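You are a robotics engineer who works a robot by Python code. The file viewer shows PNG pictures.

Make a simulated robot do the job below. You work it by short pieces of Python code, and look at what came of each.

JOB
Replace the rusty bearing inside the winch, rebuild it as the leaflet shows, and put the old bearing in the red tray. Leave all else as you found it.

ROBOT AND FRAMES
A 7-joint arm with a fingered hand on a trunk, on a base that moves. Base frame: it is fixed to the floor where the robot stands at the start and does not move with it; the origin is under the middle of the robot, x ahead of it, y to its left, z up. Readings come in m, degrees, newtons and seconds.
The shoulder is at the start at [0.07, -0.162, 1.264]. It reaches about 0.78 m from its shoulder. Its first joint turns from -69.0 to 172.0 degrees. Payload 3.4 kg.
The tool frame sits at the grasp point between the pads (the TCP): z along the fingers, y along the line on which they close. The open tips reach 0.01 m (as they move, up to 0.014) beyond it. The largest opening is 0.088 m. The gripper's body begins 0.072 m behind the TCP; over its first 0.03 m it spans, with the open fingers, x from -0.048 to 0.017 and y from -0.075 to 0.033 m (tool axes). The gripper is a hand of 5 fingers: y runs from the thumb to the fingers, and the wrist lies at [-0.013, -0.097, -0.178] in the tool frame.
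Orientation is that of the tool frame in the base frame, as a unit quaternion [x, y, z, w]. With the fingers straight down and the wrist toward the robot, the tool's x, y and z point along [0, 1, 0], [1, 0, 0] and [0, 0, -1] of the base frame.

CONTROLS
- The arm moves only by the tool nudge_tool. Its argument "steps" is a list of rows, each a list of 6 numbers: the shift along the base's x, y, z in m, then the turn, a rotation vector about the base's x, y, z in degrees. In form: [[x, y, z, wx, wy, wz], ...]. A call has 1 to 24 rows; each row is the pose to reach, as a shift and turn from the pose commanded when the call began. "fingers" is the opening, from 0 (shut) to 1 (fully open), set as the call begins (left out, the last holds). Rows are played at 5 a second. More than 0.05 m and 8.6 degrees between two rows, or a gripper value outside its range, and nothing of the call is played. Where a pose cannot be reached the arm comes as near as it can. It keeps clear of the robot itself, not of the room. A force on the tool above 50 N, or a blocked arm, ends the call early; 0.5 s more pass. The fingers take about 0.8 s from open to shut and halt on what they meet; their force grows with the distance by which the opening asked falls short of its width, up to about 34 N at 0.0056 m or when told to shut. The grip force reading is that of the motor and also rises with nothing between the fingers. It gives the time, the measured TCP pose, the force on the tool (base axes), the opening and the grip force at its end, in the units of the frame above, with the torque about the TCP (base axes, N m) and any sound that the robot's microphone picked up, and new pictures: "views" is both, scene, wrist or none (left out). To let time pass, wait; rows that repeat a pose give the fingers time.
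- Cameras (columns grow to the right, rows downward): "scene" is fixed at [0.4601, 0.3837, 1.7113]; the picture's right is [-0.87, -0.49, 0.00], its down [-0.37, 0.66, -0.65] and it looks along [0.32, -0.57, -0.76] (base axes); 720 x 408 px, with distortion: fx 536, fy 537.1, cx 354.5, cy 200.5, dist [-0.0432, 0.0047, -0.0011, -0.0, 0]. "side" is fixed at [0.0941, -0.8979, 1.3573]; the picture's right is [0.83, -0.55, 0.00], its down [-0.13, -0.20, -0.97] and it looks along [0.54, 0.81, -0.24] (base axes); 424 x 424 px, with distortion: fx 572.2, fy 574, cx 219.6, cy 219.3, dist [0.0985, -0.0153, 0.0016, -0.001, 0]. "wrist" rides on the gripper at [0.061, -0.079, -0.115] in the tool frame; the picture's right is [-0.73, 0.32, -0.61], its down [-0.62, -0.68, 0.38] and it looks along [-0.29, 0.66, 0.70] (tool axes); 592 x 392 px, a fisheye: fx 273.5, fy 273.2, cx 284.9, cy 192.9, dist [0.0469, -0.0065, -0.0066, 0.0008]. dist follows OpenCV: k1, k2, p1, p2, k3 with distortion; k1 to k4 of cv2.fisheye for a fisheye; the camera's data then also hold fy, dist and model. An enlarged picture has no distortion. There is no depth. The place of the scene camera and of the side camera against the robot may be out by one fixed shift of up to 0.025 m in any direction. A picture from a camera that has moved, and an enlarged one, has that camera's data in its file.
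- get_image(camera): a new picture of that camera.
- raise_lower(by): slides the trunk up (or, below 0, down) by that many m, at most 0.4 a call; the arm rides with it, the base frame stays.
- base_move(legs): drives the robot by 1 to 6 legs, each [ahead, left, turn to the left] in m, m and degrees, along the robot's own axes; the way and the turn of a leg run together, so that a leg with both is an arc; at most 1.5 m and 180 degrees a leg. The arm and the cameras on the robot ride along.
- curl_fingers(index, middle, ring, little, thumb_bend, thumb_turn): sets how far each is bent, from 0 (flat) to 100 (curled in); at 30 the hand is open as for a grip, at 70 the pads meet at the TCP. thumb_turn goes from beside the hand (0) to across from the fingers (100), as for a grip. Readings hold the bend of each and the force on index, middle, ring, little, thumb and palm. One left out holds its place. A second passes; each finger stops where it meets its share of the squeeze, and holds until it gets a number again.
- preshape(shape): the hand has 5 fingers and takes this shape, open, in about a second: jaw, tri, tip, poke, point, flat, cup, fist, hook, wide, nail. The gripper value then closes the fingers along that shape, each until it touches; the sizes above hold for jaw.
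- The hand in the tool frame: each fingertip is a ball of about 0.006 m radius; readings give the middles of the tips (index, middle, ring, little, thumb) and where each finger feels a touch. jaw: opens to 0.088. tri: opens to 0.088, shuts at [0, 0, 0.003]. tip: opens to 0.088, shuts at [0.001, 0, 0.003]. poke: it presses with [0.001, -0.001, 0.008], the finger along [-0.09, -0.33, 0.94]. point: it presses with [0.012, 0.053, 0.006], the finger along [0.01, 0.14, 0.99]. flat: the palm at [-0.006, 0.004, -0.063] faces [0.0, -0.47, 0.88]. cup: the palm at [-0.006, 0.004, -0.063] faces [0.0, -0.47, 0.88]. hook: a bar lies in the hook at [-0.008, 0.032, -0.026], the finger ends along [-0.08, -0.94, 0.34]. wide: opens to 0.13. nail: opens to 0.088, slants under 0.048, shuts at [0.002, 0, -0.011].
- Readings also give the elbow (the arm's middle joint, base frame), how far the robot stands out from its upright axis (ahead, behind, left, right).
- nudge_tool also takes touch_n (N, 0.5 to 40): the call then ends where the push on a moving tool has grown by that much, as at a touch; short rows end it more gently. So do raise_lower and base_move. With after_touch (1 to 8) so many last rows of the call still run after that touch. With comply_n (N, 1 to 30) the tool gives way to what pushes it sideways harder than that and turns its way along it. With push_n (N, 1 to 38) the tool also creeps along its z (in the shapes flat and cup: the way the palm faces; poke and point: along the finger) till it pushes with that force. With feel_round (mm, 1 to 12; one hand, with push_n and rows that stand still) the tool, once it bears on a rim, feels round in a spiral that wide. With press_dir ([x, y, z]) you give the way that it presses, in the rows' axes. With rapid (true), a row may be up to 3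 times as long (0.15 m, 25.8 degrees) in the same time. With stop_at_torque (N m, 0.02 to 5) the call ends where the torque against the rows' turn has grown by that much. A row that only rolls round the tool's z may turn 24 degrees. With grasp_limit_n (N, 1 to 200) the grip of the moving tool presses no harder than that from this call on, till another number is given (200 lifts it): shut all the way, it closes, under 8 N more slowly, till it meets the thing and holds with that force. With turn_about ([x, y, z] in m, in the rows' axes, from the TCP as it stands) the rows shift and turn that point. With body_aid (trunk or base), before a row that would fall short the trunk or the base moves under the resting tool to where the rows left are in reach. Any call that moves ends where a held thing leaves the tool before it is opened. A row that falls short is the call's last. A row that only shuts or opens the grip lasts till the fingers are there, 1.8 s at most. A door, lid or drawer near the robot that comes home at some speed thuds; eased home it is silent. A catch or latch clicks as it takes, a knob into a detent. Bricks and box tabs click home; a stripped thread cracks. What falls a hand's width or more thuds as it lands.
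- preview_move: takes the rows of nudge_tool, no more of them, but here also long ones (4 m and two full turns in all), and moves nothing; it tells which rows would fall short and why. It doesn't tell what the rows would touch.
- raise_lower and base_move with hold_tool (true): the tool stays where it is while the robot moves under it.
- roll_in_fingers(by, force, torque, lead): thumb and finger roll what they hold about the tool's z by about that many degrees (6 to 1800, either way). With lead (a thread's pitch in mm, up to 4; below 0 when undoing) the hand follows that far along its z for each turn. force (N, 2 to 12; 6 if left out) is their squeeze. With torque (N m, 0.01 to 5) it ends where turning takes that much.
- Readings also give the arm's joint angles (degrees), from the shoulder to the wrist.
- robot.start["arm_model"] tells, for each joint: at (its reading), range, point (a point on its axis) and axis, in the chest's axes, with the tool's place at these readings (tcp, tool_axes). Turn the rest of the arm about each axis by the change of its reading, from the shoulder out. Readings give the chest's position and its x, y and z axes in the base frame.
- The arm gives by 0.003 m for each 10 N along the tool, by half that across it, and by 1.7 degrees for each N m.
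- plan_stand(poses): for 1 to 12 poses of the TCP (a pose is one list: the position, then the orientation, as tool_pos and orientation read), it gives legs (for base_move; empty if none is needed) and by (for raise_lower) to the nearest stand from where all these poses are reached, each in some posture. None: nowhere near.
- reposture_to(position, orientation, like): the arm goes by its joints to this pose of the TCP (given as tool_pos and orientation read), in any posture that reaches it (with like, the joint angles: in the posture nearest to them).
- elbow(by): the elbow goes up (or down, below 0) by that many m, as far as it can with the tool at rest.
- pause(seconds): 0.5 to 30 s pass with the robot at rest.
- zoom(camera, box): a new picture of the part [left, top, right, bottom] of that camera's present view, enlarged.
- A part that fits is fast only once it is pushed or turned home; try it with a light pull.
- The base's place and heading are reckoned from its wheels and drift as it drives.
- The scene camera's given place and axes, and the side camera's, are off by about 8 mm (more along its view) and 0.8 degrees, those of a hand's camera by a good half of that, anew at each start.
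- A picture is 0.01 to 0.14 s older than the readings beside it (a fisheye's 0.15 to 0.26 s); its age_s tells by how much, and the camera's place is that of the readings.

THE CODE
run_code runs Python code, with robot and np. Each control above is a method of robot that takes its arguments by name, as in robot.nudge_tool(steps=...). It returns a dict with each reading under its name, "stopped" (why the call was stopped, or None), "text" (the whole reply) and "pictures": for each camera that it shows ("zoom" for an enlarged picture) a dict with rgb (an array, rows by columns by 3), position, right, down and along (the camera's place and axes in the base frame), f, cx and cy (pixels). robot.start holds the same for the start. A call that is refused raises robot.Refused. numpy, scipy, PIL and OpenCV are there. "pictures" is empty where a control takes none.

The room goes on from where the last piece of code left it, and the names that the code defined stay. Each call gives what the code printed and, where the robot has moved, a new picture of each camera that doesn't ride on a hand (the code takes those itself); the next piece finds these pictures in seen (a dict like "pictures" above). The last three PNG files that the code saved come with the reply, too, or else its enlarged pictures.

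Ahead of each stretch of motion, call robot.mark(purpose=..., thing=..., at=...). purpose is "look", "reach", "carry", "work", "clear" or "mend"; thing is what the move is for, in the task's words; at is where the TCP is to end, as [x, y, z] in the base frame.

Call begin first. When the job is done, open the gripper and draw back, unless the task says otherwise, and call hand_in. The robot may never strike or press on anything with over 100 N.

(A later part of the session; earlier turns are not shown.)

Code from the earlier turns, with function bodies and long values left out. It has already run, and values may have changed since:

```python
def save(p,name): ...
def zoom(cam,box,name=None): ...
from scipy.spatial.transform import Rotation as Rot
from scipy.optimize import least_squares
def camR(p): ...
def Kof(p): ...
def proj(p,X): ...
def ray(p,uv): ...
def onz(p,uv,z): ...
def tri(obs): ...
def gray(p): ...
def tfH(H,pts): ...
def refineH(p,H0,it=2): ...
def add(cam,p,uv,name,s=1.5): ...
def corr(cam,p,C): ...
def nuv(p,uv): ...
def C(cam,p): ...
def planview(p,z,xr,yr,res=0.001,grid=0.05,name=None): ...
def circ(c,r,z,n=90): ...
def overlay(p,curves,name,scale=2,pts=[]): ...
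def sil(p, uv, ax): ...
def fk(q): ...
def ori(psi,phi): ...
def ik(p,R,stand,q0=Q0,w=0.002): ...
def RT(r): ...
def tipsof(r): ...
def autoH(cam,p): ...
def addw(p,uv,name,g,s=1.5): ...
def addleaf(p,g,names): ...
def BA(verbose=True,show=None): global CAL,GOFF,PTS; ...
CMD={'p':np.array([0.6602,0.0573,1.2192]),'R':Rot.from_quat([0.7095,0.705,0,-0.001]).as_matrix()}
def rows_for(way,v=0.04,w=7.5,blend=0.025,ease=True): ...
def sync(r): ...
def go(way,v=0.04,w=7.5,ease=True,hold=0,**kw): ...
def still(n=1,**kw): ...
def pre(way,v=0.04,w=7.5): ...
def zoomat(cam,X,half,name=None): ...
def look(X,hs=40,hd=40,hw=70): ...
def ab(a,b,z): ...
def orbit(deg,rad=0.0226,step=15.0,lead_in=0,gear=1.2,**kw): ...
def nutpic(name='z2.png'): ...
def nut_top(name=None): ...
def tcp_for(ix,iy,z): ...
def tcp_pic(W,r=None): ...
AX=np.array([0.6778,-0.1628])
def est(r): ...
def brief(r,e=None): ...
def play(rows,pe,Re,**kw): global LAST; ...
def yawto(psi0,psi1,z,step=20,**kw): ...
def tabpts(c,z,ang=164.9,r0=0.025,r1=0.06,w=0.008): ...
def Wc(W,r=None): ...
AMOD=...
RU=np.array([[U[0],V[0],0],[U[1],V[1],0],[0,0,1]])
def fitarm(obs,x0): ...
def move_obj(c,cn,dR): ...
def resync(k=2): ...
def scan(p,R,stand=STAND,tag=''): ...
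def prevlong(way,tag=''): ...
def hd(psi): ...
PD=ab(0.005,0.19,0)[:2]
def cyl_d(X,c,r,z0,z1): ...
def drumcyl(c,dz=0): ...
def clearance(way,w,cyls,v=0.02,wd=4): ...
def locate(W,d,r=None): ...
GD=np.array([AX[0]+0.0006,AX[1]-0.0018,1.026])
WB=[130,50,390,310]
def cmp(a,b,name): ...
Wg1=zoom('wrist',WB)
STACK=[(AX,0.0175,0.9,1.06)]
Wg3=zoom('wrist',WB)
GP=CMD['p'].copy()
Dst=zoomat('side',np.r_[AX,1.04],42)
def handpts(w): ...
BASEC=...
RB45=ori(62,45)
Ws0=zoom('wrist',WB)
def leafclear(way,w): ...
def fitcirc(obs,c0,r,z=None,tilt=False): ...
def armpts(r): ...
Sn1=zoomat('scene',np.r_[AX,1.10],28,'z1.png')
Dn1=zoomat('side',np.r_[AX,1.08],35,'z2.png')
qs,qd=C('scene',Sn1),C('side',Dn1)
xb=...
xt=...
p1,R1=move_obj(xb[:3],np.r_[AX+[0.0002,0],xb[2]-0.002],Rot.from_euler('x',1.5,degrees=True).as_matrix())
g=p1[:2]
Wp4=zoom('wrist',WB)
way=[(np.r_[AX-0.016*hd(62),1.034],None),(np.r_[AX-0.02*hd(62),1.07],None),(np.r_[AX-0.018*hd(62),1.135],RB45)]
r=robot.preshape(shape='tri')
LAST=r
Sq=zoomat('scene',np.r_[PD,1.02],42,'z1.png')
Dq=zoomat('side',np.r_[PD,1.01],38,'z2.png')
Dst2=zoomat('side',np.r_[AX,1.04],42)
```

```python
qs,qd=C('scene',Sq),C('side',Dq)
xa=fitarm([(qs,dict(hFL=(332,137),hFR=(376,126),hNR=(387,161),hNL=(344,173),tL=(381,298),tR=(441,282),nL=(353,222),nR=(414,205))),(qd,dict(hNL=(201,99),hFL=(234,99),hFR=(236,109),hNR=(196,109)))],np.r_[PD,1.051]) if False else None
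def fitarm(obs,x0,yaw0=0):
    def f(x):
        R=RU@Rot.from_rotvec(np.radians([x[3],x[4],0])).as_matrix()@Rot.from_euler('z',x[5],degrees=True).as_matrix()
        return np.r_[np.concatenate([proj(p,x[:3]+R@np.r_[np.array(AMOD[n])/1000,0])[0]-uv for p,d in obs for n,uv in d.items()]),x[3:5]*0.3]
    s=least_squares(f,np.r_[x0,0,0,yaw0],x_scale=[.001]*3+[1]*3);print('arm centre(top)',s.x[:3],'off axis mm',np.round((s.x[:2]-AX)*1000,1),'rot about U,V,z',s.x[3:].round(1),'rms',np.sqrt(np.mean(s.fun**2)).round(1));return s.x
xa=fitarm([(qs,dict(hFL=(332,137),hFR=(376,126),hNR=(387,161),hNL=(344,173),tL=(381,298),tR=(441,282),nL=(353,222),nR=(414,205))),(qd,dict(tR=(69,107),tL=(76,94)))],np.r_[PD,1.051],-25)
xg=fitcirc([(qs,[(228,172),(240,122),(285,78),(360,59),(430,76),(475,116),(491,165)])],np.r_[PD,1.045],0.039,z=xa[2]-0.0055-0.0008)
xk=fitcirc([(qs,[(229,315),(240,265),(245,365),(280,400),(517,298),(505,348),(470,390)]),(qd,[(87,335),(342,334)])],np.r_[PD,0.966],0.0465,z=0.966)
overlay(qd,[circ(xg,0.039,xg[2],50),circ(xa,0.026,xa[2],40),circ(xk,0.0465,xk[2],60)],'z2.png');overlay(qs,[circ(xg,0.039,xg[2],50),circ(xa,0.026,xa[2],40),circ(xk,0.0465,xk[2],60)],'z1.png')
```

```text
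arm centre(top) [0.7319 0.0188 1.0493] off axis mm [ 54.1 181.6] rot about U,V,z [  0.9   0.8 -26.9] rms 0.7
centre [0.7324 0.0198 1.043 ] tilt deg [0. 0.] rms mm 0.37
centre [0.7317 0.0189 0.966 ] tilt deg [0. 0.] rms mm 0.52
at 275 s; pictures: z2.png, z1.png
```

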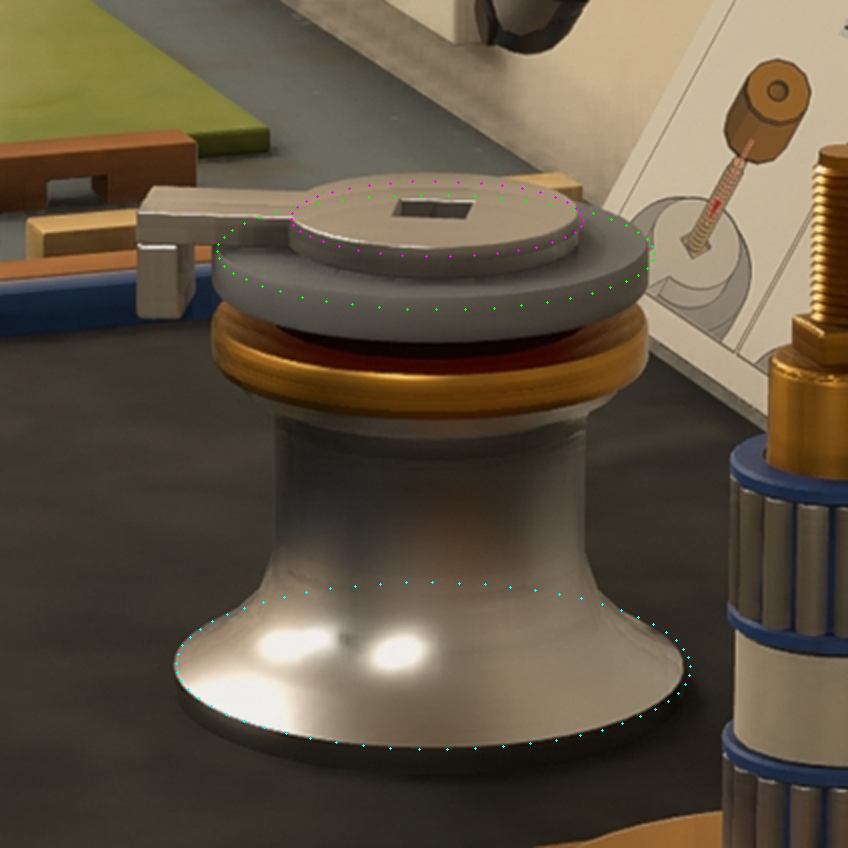

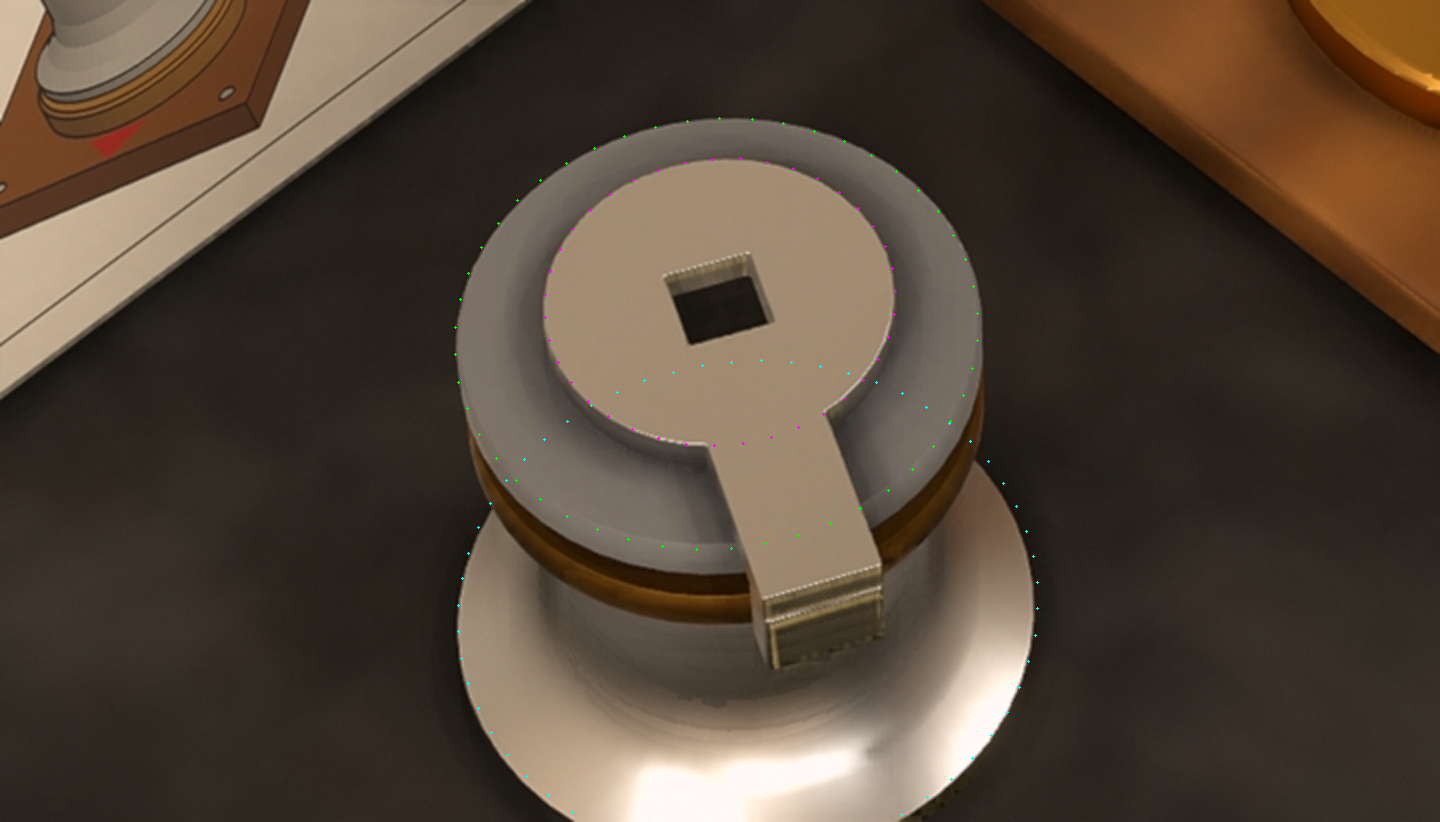

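```python
CMD['p']=CMD['p']+[-0.0002,0.0002,-0.001];CMD['R']=Rot.from_rotvec(np.radians([0.25,0.3,0])).as_matrix()@CMD['R']
PD=np.array([0.7316,0.0192]);RP=ori(63,30);GP=np.r_[PD-0.003*hd(63)+0.0003*hd(-27),0.998]
DRUMP=drumcyl(PD,-0.030);DRUMP[-1]=(PD+0.045*hd(138),)+DRUMP[-1][1:]
way=[(np.r_[AX+[0.0,0.03],1.145],None),(np.r_[GP[:2]-0.05*hd(55),1.125],ori(62,40)),(np.r_[GP[:2]-0.044*hd(50),1.05],ori(62,33)),(GP+np.r_[-0.030*hd(60),0.008],RP),(GP+np.r_[-0.016*hd(63),0.002],None)]
clearance(way,0.085,BASEC+STACK+DRUMP,v=0.012);pre(way,0.022,4)
r=go(way,v=0.02,w=4,fingers=1.0)
Wq=zoom('wrist',WB,'z3.png');Sq2=zoomat('scene',np.r_[PD,1.01],55,'z1.png')
R=RT(r)[1];print(proj(C('scene',Sq2),CMD['p']+np.array(r['fingertips'])[[0,4]]@R.T))
```

```text
clearance mm [41 37 36 38 35 28 25 23 26 31 37 43 47 52 44 39 36 29 21 15 10  9  8 10 10 10]
15 rows; every row is in reach
fingertips at the last pose, as now bent (base frame): [[0.772, -0.015, 1.006], [0.768, -0.02, 0.993], [0.696, -0.04, 1.006], [0.691, -0.048, 1.001], [0.681, 0.026, 1.0]]
t 281.0 | at [0.7235 0.0018 0.9999] d [ 0.3 -0.4 -0.1] dR [-0.1  0.  -0.1] | F [0.9, 0.2, 0.6] T [0.02, -0.01, 0.0] | w 0.0804 ff [0.0, 0.0, 0.1, 0.0, 0.0, 0.0] | q [ 34  53 -61 117  -1 -38 134]
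[[329.3116 117.8772]
 [467.6397 289.0035]]
at 282 s; pictures: scene, side, z3.png, z1.png
```

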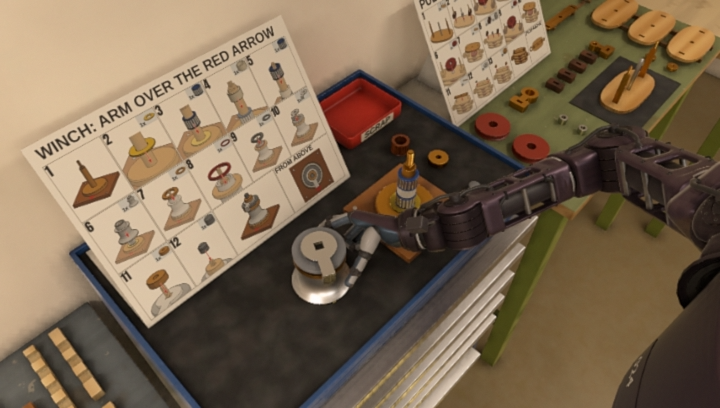

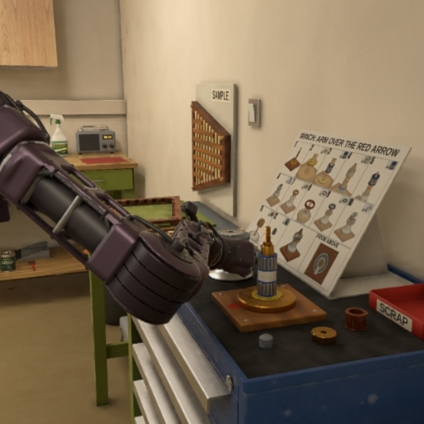

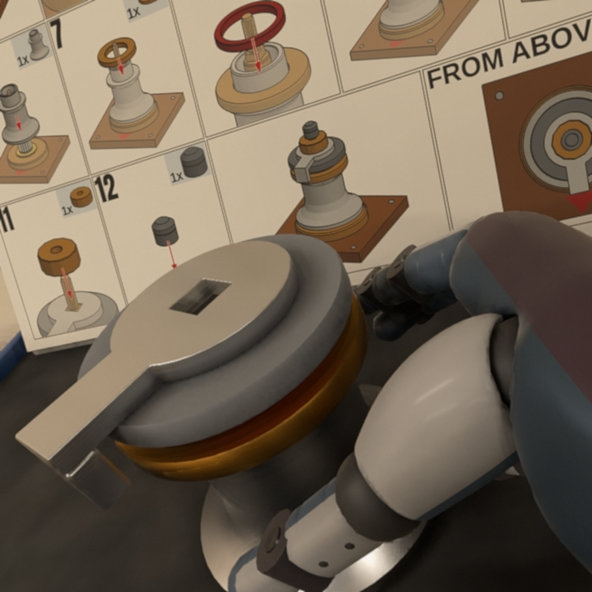

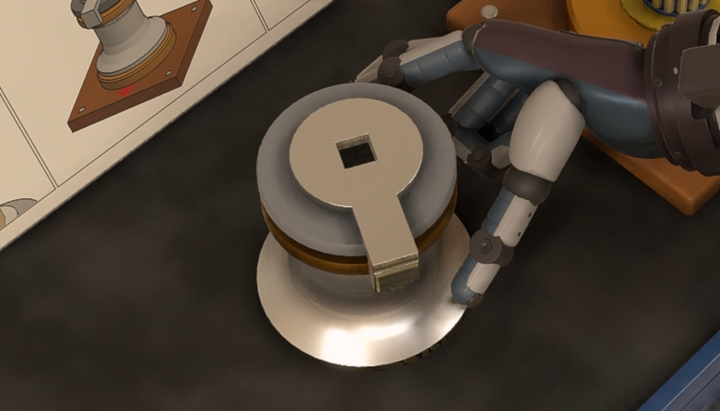

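```python
r=go([(GP,None)],v=0.008)
r=still(4,fingers=0.0,grasp_limit_n=34)
Wh0=zoom('wrist',WB);cmp(Wg3,Wh0,'z2.png')
robot.mark(purpose='carry',thing='winch drum',at=GD.tolist())
r=go([(GP+[0,0,0.018],None)],v=0.005,hold=1)
Wh1=zoom('wrist',WB);cmp(Wg1,Wh1,'z3.png');zoomat('scene',np.r_[PD,1.02],55,'z1.png');
```

```text
t 284.6 | at [0.7304 0.0144 0.9977] d [-0.1 -2.  -0.3] dR [-0.2  0.  -0.2] | F [0.8, -0.3, -0.3] T [-0.03, -0.02, 0.02] | w 0.0804 ff [0.1, 0.0, 0.0, 0.0, 0.0, 0.0] | q [ 34  50 -61 115  -1 -40 133]
t 287.0 | at [0.731  0.0144 0.9976] d [ 0.5 -2.  -0.4] dR [ 0.1  0.2 -0.2] | F [-1.2, -1.6, 0.7] T [0.08, 0.14, 0.01] | w 0.0375 ff [17.5, 16.1, 0.1, 0.0, 34.3, 0.0] | q [ 35  50 -61 115   0 -40 133]
   > mean force: [-0.27, 0.07, -0.09]
   > touch: [[0.0079, 0.025, 0.0033], [-0.0069, 0.0247, 0.0037], -, -, [0.0, -0.0304, 0.0022]]
t 289.1 | at [0.7296 0.0155 1.0154] d [-0.9 -0.9 -0.6] dR [-0.3  0.1 -0.1] | F [0.2, 0.1, -7.7] T [-0.04, -0.01, 0.0] | w 0.0364 ff [18.0, 17.4, 0.1, 0.1, 35.1, 0.0] | q [ 36  51 -61 118   2 -42 131]
   > touch: [[0.006, 0.0256, 0.0028], [-0.0093, 0.0249, 0.0032], -, -, [0.0018, -0.0297, 0.0031]]
at 289 s; pictures: scene, side, z2.png, z3.png, z1.png
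```

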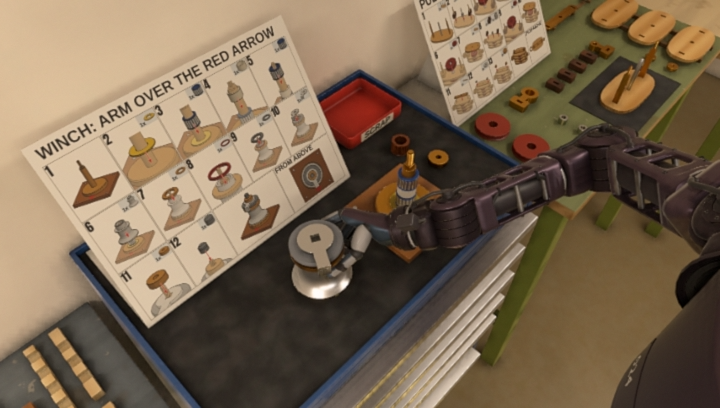

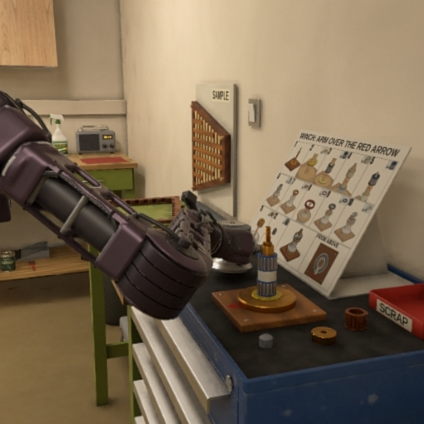

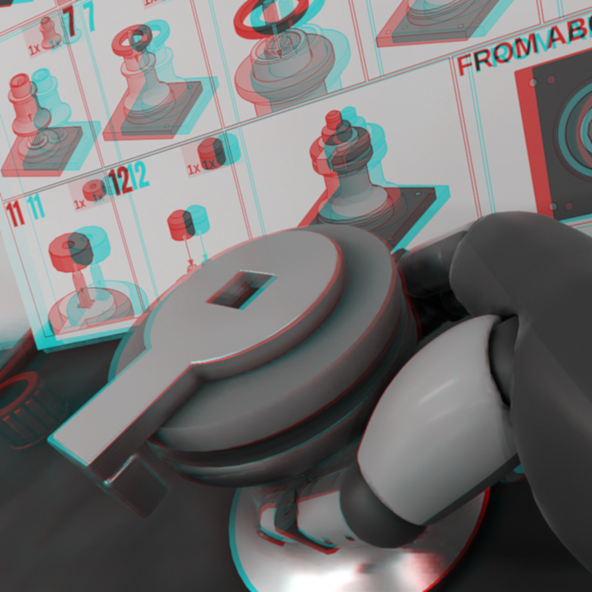

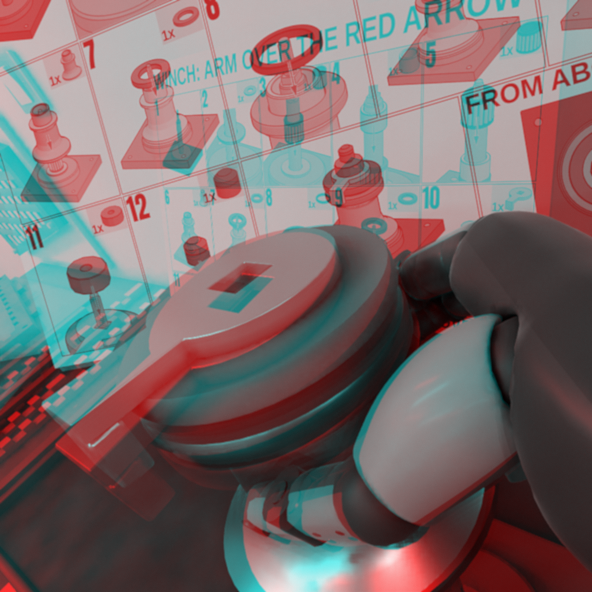

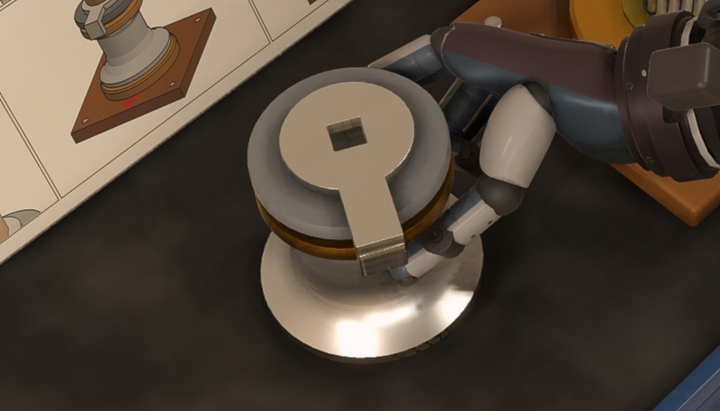

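```python
Sq=zoomat('scene',np.r_[PD,1.03],48,'z1.png');Dq=zoomat('side',np.r_[PD,1.03],42,'z2.png');Wh1=zoom('wrist',WB,'z3.png');print(LAST['fingertips'])
```

```text
[[0.0053, 0.0277, 0.0035], [-0.0091, 0.0282, 0.0029], [-0.0218, -0.004, -0.0545], [-0.0312, -0.0049, -0.0593], [0.0016, -0.0337, 0.0037]]
at 289 s; pictures: z1.png, z2.png, z3.png
```

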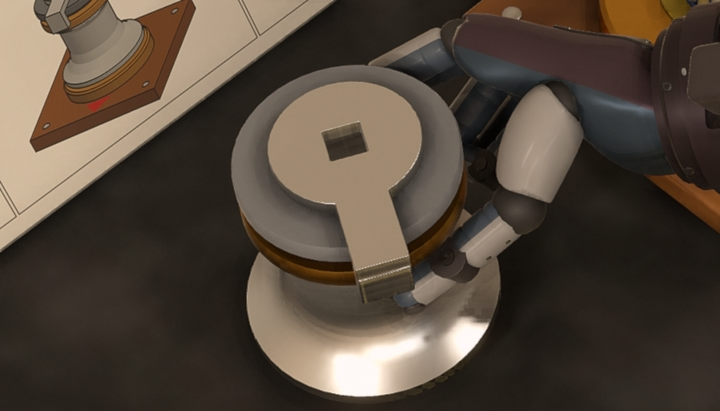

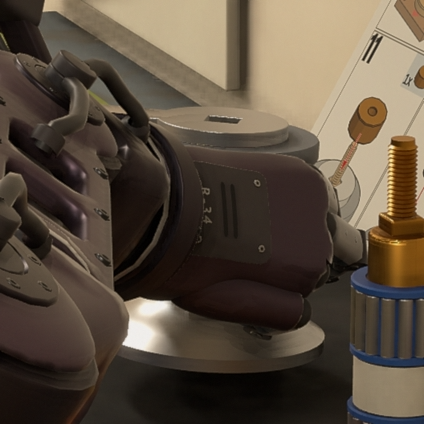

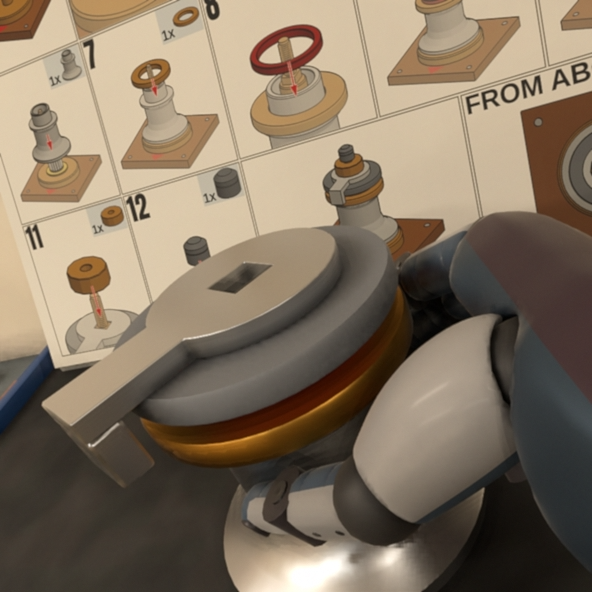

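```python
def fitdrum(skirt,armobs,c0,yaw0):
    "x: bottom centre, tilt about base x,y, arm yaw, arm offset on the drum"
    def pose(x):
        Rt_=Rot.from_rotvec(np.radians([x[3],x[4],0])).as_matrix();return Rt_,Rt_@RU@Rot.from_euler('z',x[5],degrees=True).as_matrix()
    def f(x):
        Rt_,Ra=pose(x);n=Rt_[:,2];c=x[:3]+0.005*n;o=[]
        for p,uv in skirt:
            d=ray(p,uv);t=((c-p['position'])@n)/(d@n);X=p['position']+d*t[:,None];rad=(X-c)/np.linalg.norm(X-c,axis=1,keepdims=True)
            o.append(np.linalg.norm(proj(p,c+0.0462*rad)-uv,axis=1)*np.sign(np.linalg.norm(X-c,axis=1)-0.0462))
        ca=x[:3]+0.0892*n+Ra@np.r_[x[6:8],0]
        for p,d in armobs:
            w=0.4 if np.linalg.norm(p['position']-c)<0.3 else 1
            o+= [w*(proj(p,ca+Ra@np.r_[np.array(AMOD[k])/1000,0])[0]-uv) for k,uv in d.items()]
        return np.r_[np.concatenate(o),x[6:8]/0.0007]
    s=least_squares(f,np.r_[c0,0,0,yaw0,0,0],x_scale=[.001]*3+[1]*3+[.001]*2);x=s.x
    print('bottom',x[:3],'off axis',np.round((x[:2]-AX)*1000,1),'tilt x,y',x[3:5].round(1),'arm yaw',x[5].round(1),'arm off',(x[6:8]*1000).round(1),'rms',np.sqrt(np.mean(s.fun**2)).round(2))
    return x,pose(x)[0]
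qs,qd=C('scene',Sq),C('side',Dq)
xd,Rd=fitdrum([(qs,np.array([(246,298),(258,255),(259,345),(300,382),(372,397),(440,378),(485,335),(499,288)],float)),(qd,np.array([(324,335),(200,360),(260,362),(300,353),(150,353)],float))],
 [(qs,dict(hFL=(321,131),hFR=(360,121),hNR=(368,150),hNL=(330,161),tL=(355,270),tR=(409,254),nL=(336,203),nR=(391,188))),
  (Wc(Wh1),dict(hNL=(208,287),hFL=(243,262),hFR=(272,265),hNR=(236,292),tL=(42,404),tR=(67,430),nR=(186,340)))],np.r_[PD,0.978],-27)
```

```text
bottom [0.7282 0.0218 0.9789] off axis [ 50.4 184.6] tilt x,y [1.  4.2] arm yaw -29.4 arm off [0.7 0.7] rms 1.14
at 289 s; pictures: none, as the robot has not moved
```

```python
c0=xd[:3].copy();lev=Rd.T
def dpose(c,yaw): return move_obj(c0,c,Rot.from_euler('z',yaw,degrees=True).as_matrix()@lev)
way=[dpose(np.r_[PD,1.02],0),dpose(np.r_[PD,1.07],0),dpose(np.r_[0.92*PD+0.08*AX,1.105],2),dpose(np.r_[0.65*PD+0.35*AX,1.128],9),dpose(np.r_[AX,1.126],29.4)]
clearance(way,0.05,BASEC+STACK,v=0.025);pre(way,0.018,4)
prevlong(way+[dpose(np.r_[AX,0.99],29.4)])
```

```text
clearance mm [48 58 65 70 69 69 60 57 54 43 38 42 50 50]
19 rows; every row is in reach
fingertips at the last pose, as now bent (base frame): [[0.709, -0.16, 1.17], [0.71, -0.167, 1.156], [0.679, -0.225, 1.171], [0.679, -0.233, 1.165], [0.648, -0.164, 1.161]]
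 -> every row is in reach
at 289 s; pictures: scene, side
```

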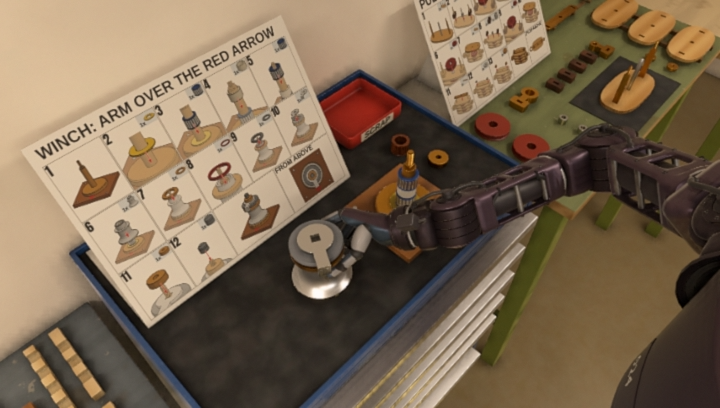

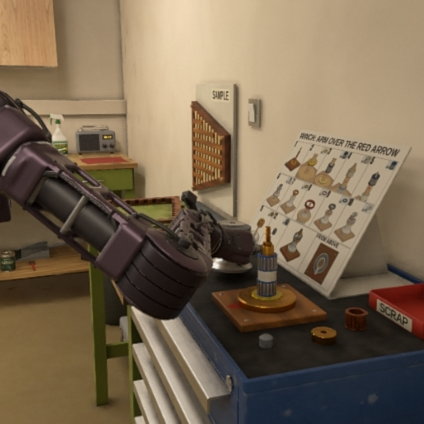

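```python
r=go(way,v=0.018,w=4)
print(r['fingertips'])
Sq=zoomat('scene',np.r_[AX,1.165],55,'z1.png');Dq=zoomat('side',np.r_[AX,1.12],45,'z2.png');Wh2=zoom('wrist',WB,'z3.png')
```

```text
t 293.4 | at [ 0.6805 -0.1683  1.1626] d [ 0.7 -1.  -0.6] dR [ 0.1 -0.3  0.1] | F [0.4, -0.1, -8.4] T [-0.06, -0.05, -0.01] | w 0.0359 ff [17.7, 15.7, 0.1, 0.1, 33.8, 0.1] | q [ 54  85 -59 100 149 -38  -3]
   > touch: [[0.0066, 0.025, 0.0032], [-0.0073, 0.0248, 0.0028], -, -, [-0.0002, -0.0298, 0.0014]]
[[0.0078, 0.0279, 0.0032], [-0.0088, 0.028, 0.0025], [-0.0218, -0.004, -0.0545], [-0.0312, -0.0049, -0.0593], [0.0001, -0.0333, 0.0025]]
at 293 s; pictures: scene, side, z1.png, z2.png, z3.png
```

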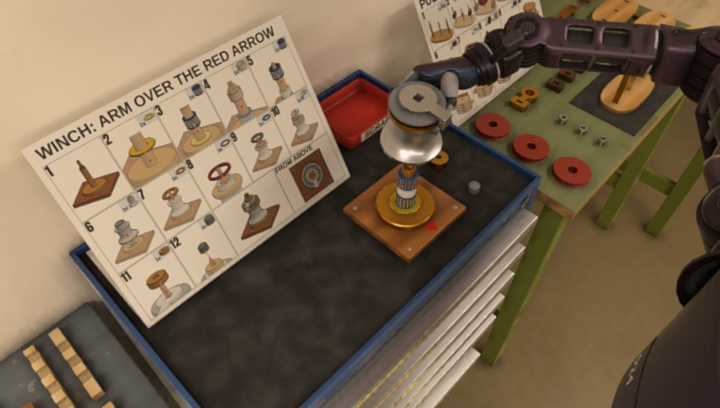

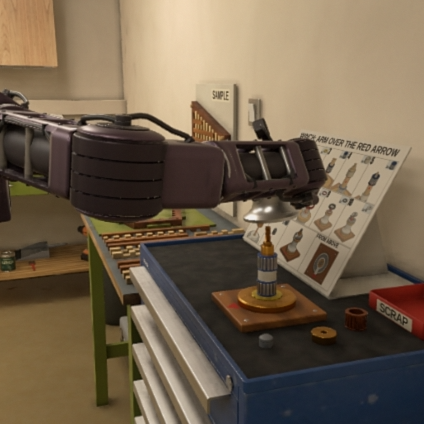

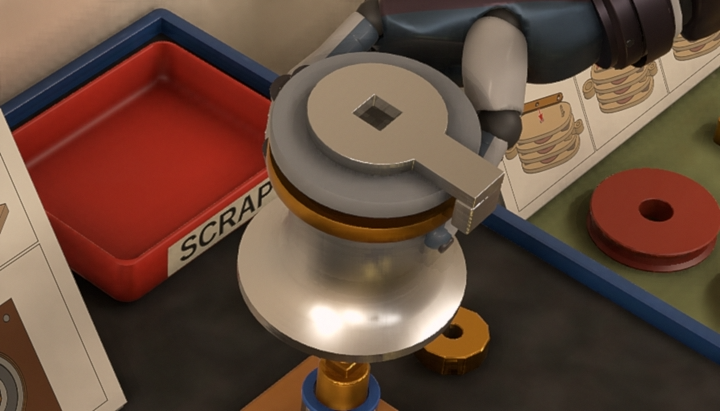

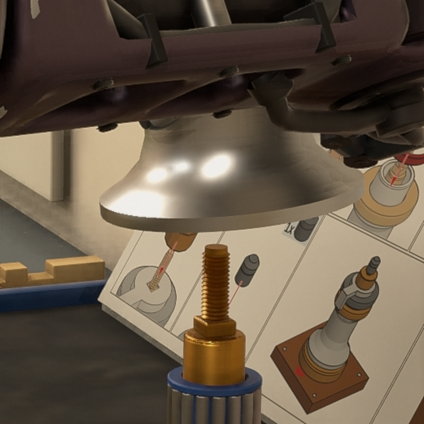

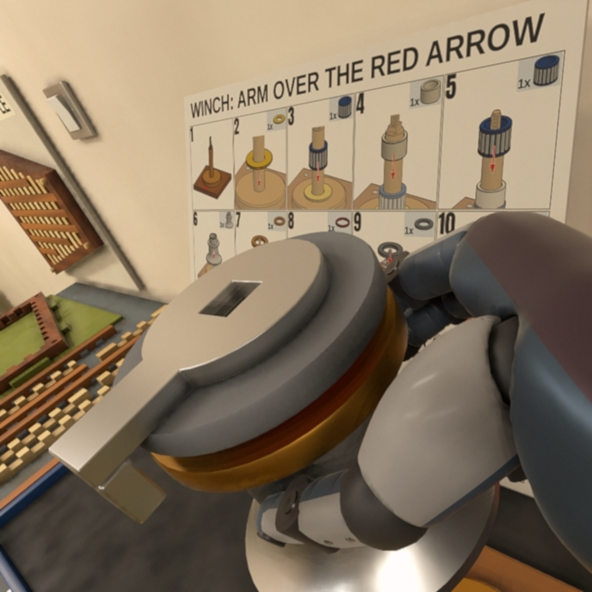

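```python
qs,qd=C('scene',Sq),C('side',Dq)
xd,Rd=fitdrum([(qs,np.array([(238,258),(250,222),(250,300),(290,338),(360,356),(420,344),(455,312),(467,272)],float)),(qd,np.array([(100,203),(125,214),(170,218),(230,217),(300,207),(345,194),(362,180)],float))],
 [(qs,dict(hFL=(353,113),hFR=(375,94),hNR=(400,113),hNL=(379,133),tL=(474,199),tR=(504,173),nL=(415,160),nR=(444,134))),
  (Wc(Wh2),dict(hNL=(199,313),hFL=(233,281),hFR=(262,282),hNR=(227,316),tL=(51,450),tR=(77,471),nR=(178,372)))],np.r_[AX,1.126],0)
def drumcur(x,R):
    return [x[:3]+circ([0,0],r_,h,60)@R.T for r_,h in [(0.0462,0.005),(0.0462,0.0),(0.0387,0.0835),(0.026,0.0892)]]
overlay(qd,drumcur(xd,Rd),'z2.png');overlay(qs,drumcur(xd,Rd),'z1.png')
```

```text
bottom [ 0.6809 -0.1674  1.1242] off axis [ 3.1 -4.6] tilt x,y [-4.7 -4. ] arm yaw 1.7 arm off [ 0.9 -1.1] rms 1.2
at 293 s; pictures: z2.png, z1.png
```

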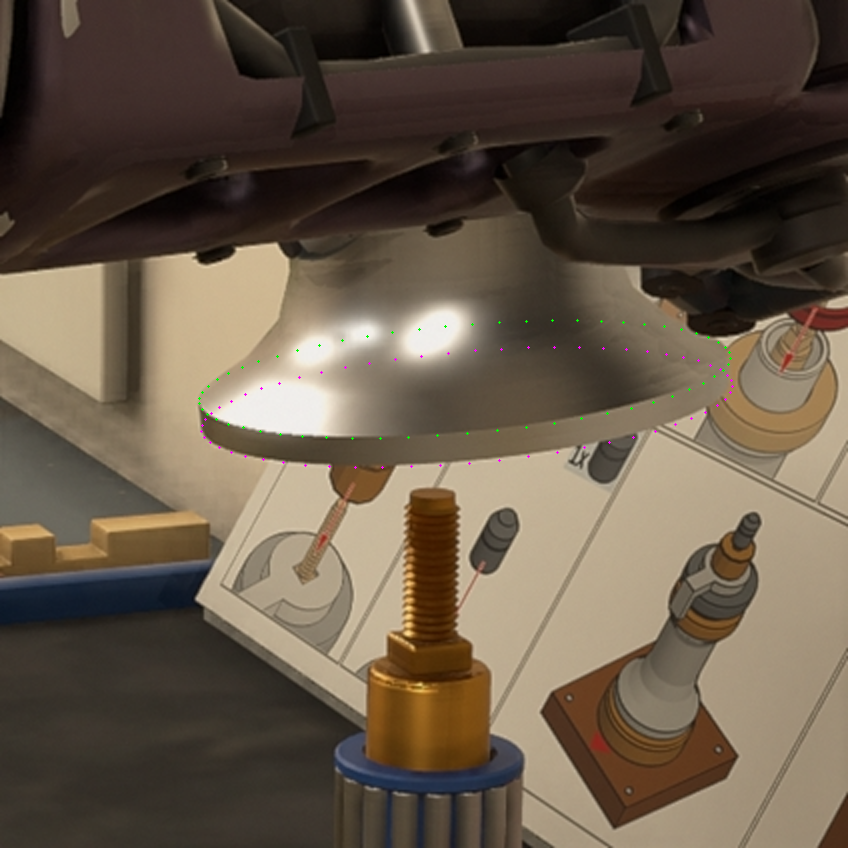

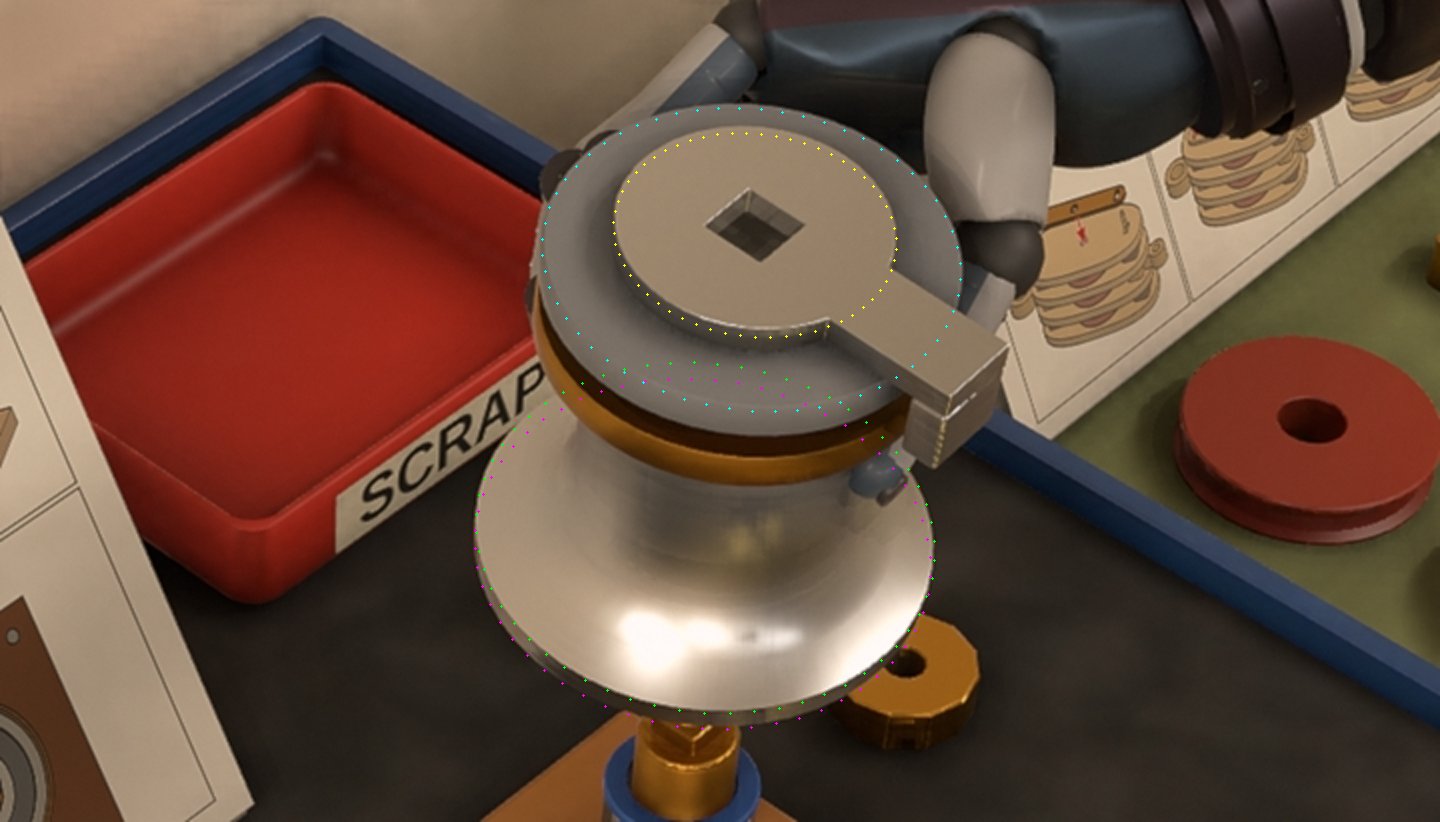

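```python
c0=xd[:3].copy();lev=Rd.T
prevlong([dpose(np.r_[AX,1.12],-1.7),dpose(np.r_[AX,1.05],-1.7),dpose(np.r_[AX,0.988],-1.7)])
r=go([dpose(np.r_[AX,1.120],-1.7)],v=0.004,w=2)
r=go([(CMD['p']+[0,0,-0.050],None)],v=0.006,touch_n=5)
print(r['fingertips'])
Sq=zoomat('scene',np.r_[AX,1.11],50,'z1.png');Dq=zoomat('side',np.r_[AX,1.07],42,'z2.png');Wh3=zoom('wrist',WB,'z3.png')
```

```text
-> every row is in reach
t 294.8 | at [ 0.6792 -0.1681  1.1585] d [-0.2 -2.2 -0.4] dR [ 0.  -0.2 -0.1] | F [-0.3, 0.9, -7.8] T [-0.02, -0.06, 0.03] | w 0.0359 ff [17.3, 16.7, 0.2, 0.0, 34.4, 0.0] | q [ 52  85 -60 100 153 -38  -2]
   > touch: [[0.0066, 0.0246, 0.0029], [-0.0077, 0.0248, 0.0029], -, -, [-0.0019, -0.0299, 0.0018]]
t 297.5 | at [ 0.6792 -0.1668  1.1089] d [-0.2 -0.9 -0. ] dR [-0.  -0.3  0. ] | F [0.4, 0.3, -7.9] T [-0.06, -0.02, -0.01] | w 0.0359 ff [17.4, 16.8, 0.1, 0.0, 34.3, 0.0] | q [ 46  82 -60  97 160 -36 -14]
   > touch: [[0.0073, 0.0238, 0.0027], [-0.008, 0.025, 0.0032], -, -, [0.0003, -0.0297, 0.0021]]
[[0.0078, 0.0279, 0.0032], [-0.0088, 0.028, 0.0025], [-0.0218, -0.004, -0.0545], [-0.0312, -0.0049, -0.0593], [-0.0012, -0.0324, 0.0023]]
at 297 s; pictures: scene, side, z1.png, z2.png, z3.png
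```

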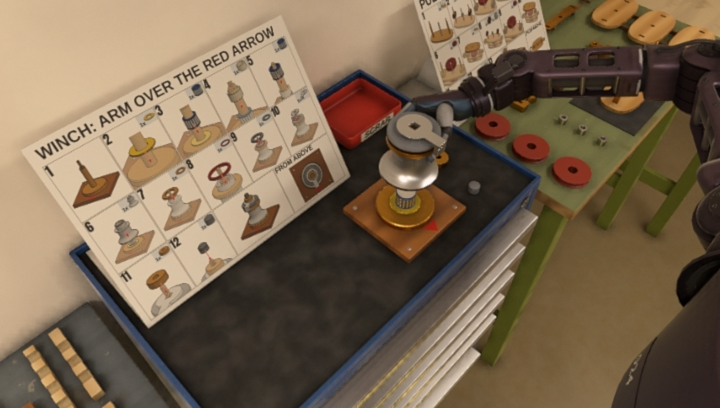

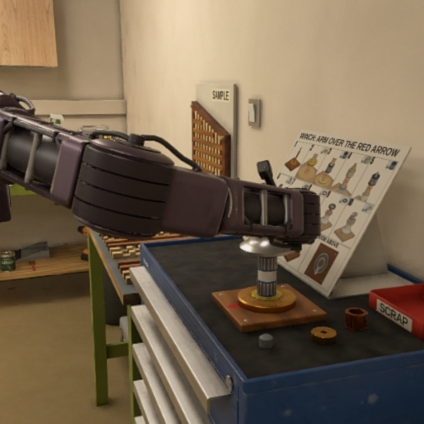

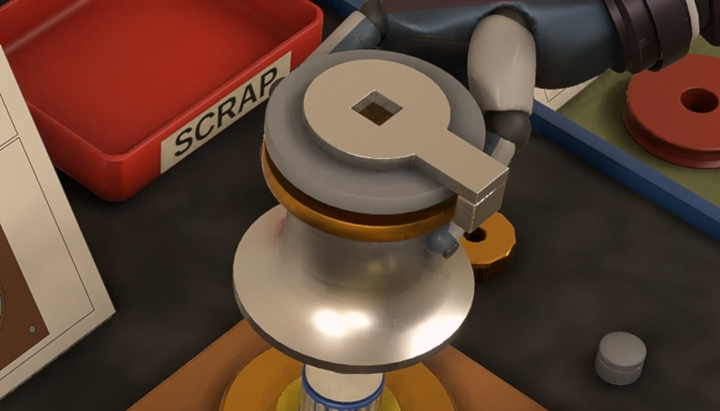

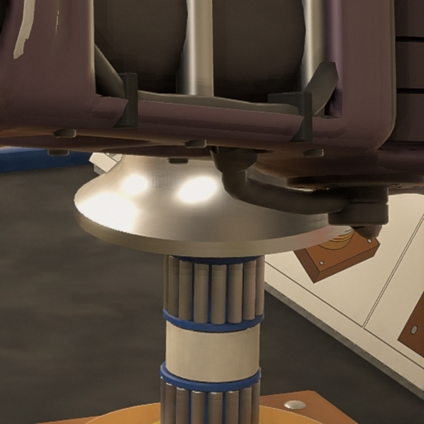

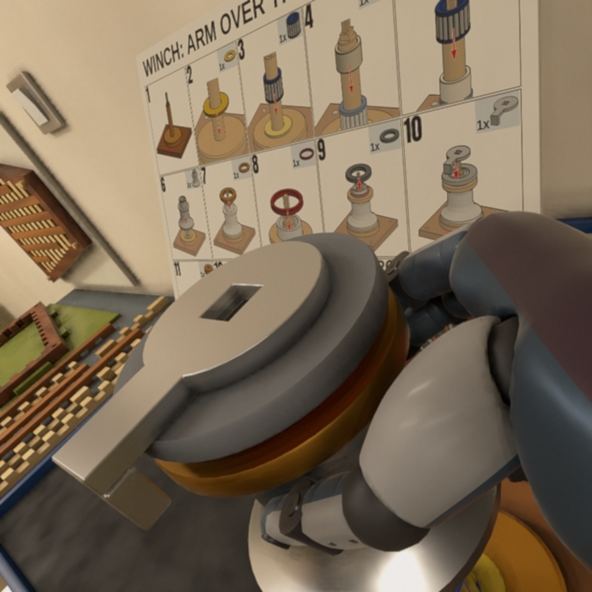

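```python
qs,qd=C('scene',Sq),C('side',Dq)
xd,Rd=fitdrum([(qs,np.array([(233,272),(245,235),(245,310),(285,347),(355,365),(415,356),(455,328),(475,283)],float)),(qd,np.array([(73,200),(95,222),(140,236),(210,242),(280,237),(320,227)],float))],
 [(qs,dict(hFL=(350,108),hFR=(375,89),hNR=(404,106),hNL=(379,127),tL=(478,196),tR=(510,171),nL=(416,156),nR=(447,129))),
  (Wc(Wh3),dict(hNL=(200,317),hFL=(234,285),hFR=(263,286),hNR=(229,321),tL=(54,459),tR=(81,480),nR=(181,378)))],np.r_[AX,1.07],0)
overlay(qd,drumcur(xd,Rd)+[circ(AX,0.0168,1.0345,40)],'z2.png');overlay(qs,drumcur(xd,Rd),'z1.png')
```

```text
bottom [ 0.6782 -0.1627  1.0699] off axis [0.4 0.1] tilt x,y [-0.3 -1.6] arm yaw 0.4 arm off [ 1.4 -1.8] rms 1.09
at 297 s; pictures: z2.png, z1.png
```

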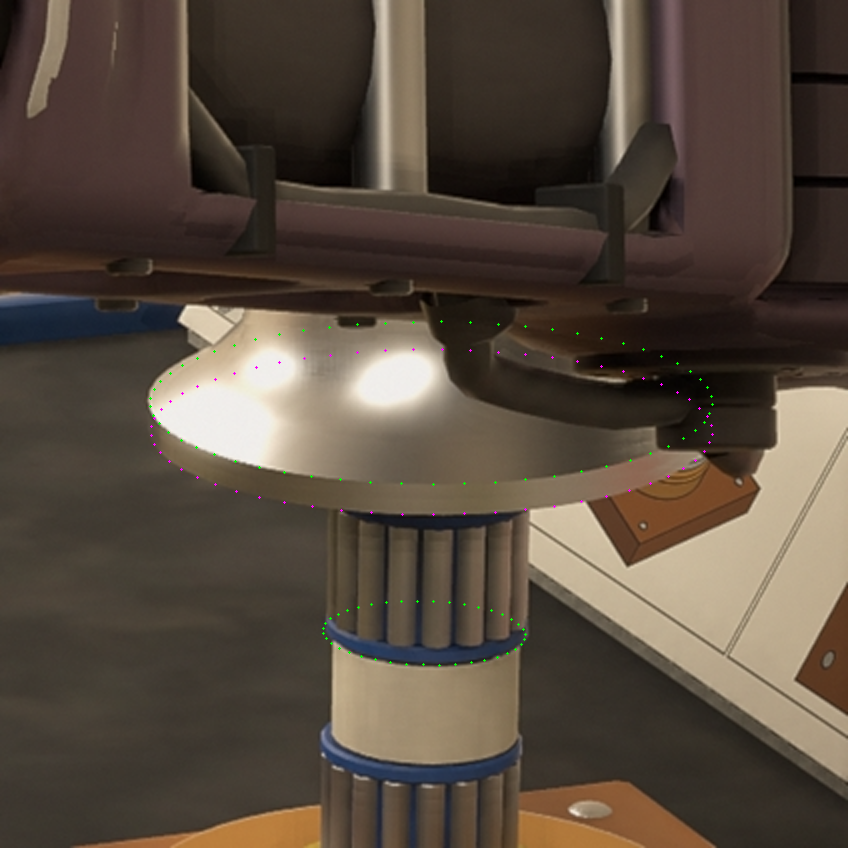

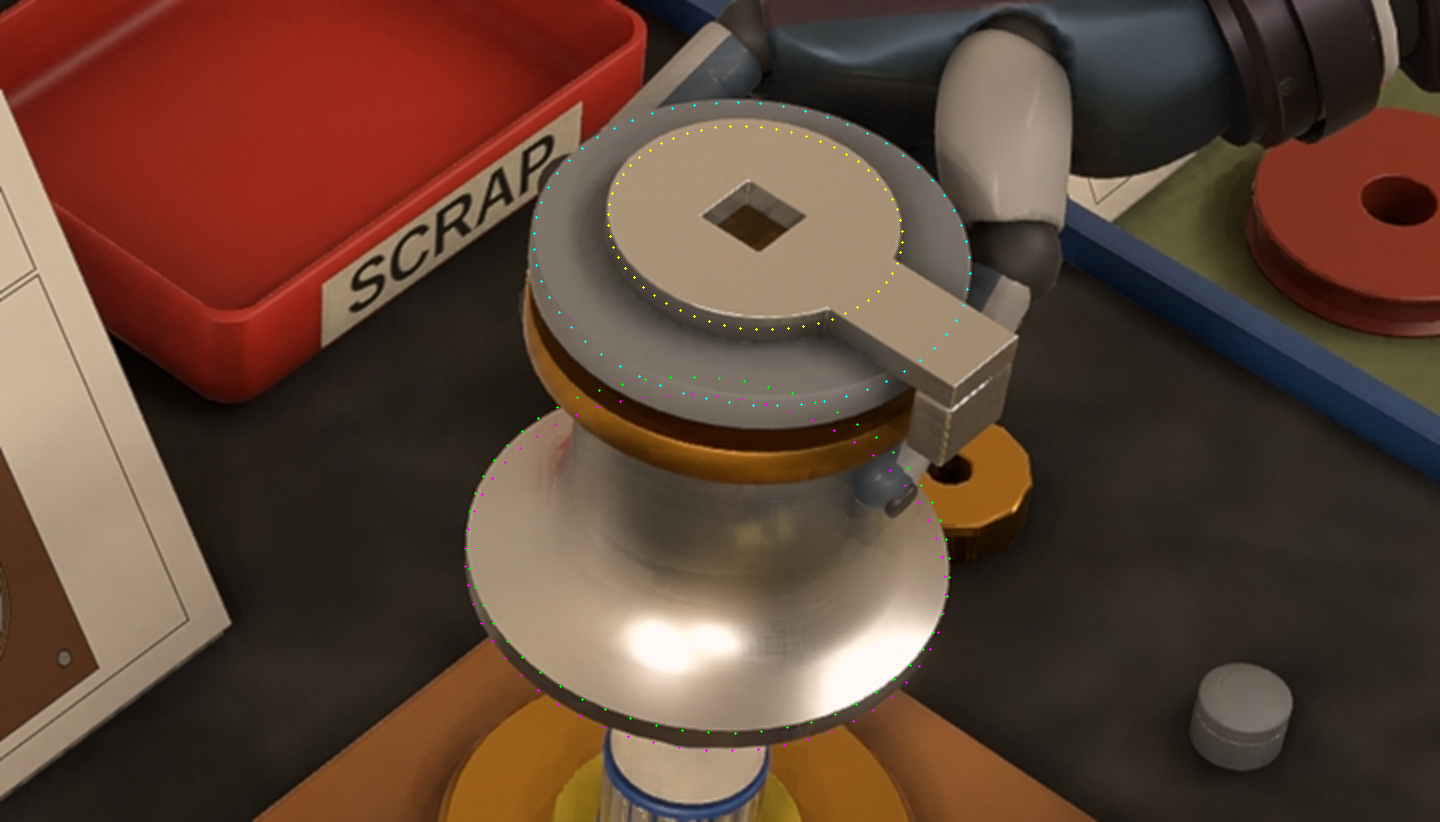

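```python
c0=xd[:3].copy();lev=Rot.from_euler('y',1.0,degrees=True).as_matrix()
p1,R1=dpose(np.r_[AX,1.066],-0.3);p2,_=dpose(np.r_[AX,1.050],-0.3);p3,_=dpose(np.r_[AX,1.027],-0.3);p4,_=dpose(np.r_[AX,0.9905],-0.3)
r=go([(p1,R1),(p2,None)],v=0.0025,ease=False,touch_n=5)
if not r['stopped']: r=go([(p3,None)],v=0.004,ease=False,touch_n=5)
print(r['fingertips'])
Sq=zoomat('scene',np.r_[AX,1.09],34,'z1.png');Dq=zoomat('side',np.r_[AX,1.03],42,'z2.png');Wh3=zoom('wrist',WB,'z3.png')
```

```text
t 299.4 | at [ 0.6793 -0.1675  1.089 ] d [-0.2 -1.5 -0. ] dR [-0.1 -0.  -0.2] | F [-1.1, -0.1, -7.6] T [-0.03, -0.06, 0.01] | w 0.0359 ff [17.4, 16.9, 0.0, 0.0, 34.3, 0.0] | q [ 43  81 -61  96 160 -35 -15]
   > touch: [[0.0066, 0.0246, 0.0027], [-0.008, 0.024, 0.0035], -, -, [-0.0013, -0.03, 0.0023]]
t 301.0 | at [ 0.6791 -0.1662  1.0656] d [-0.5 -0.3 -0.4] dR [-0.1  0.1 -0.2] | F [0.4, 0.4, -8.4] T [-0.03, -0.04, 0.0] | w 0.0359 ff [16.6, 17.2, 0.0, 0.0, 33.9, 0.0] | q [ 36  79 -55  94 160 -35 -18]
   > touch: [[0.006, 0.0251, 0.0028], [-0.0063, 0.0256, 0.003], -, -, [-0.0013, -0.0302, 0.0025]]
[[0.0064, 0.027, 0.0028], [-0.0055, 0.0279, 0.0028], [-0.0218, -0.004, -0.0545], [-0.0312, -0.0049, -0.0593], [-0.0012, -0.0324, 0.0023]]
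at 301 s; pictures: scene, side, z1.png, z2.png, z3.png
```

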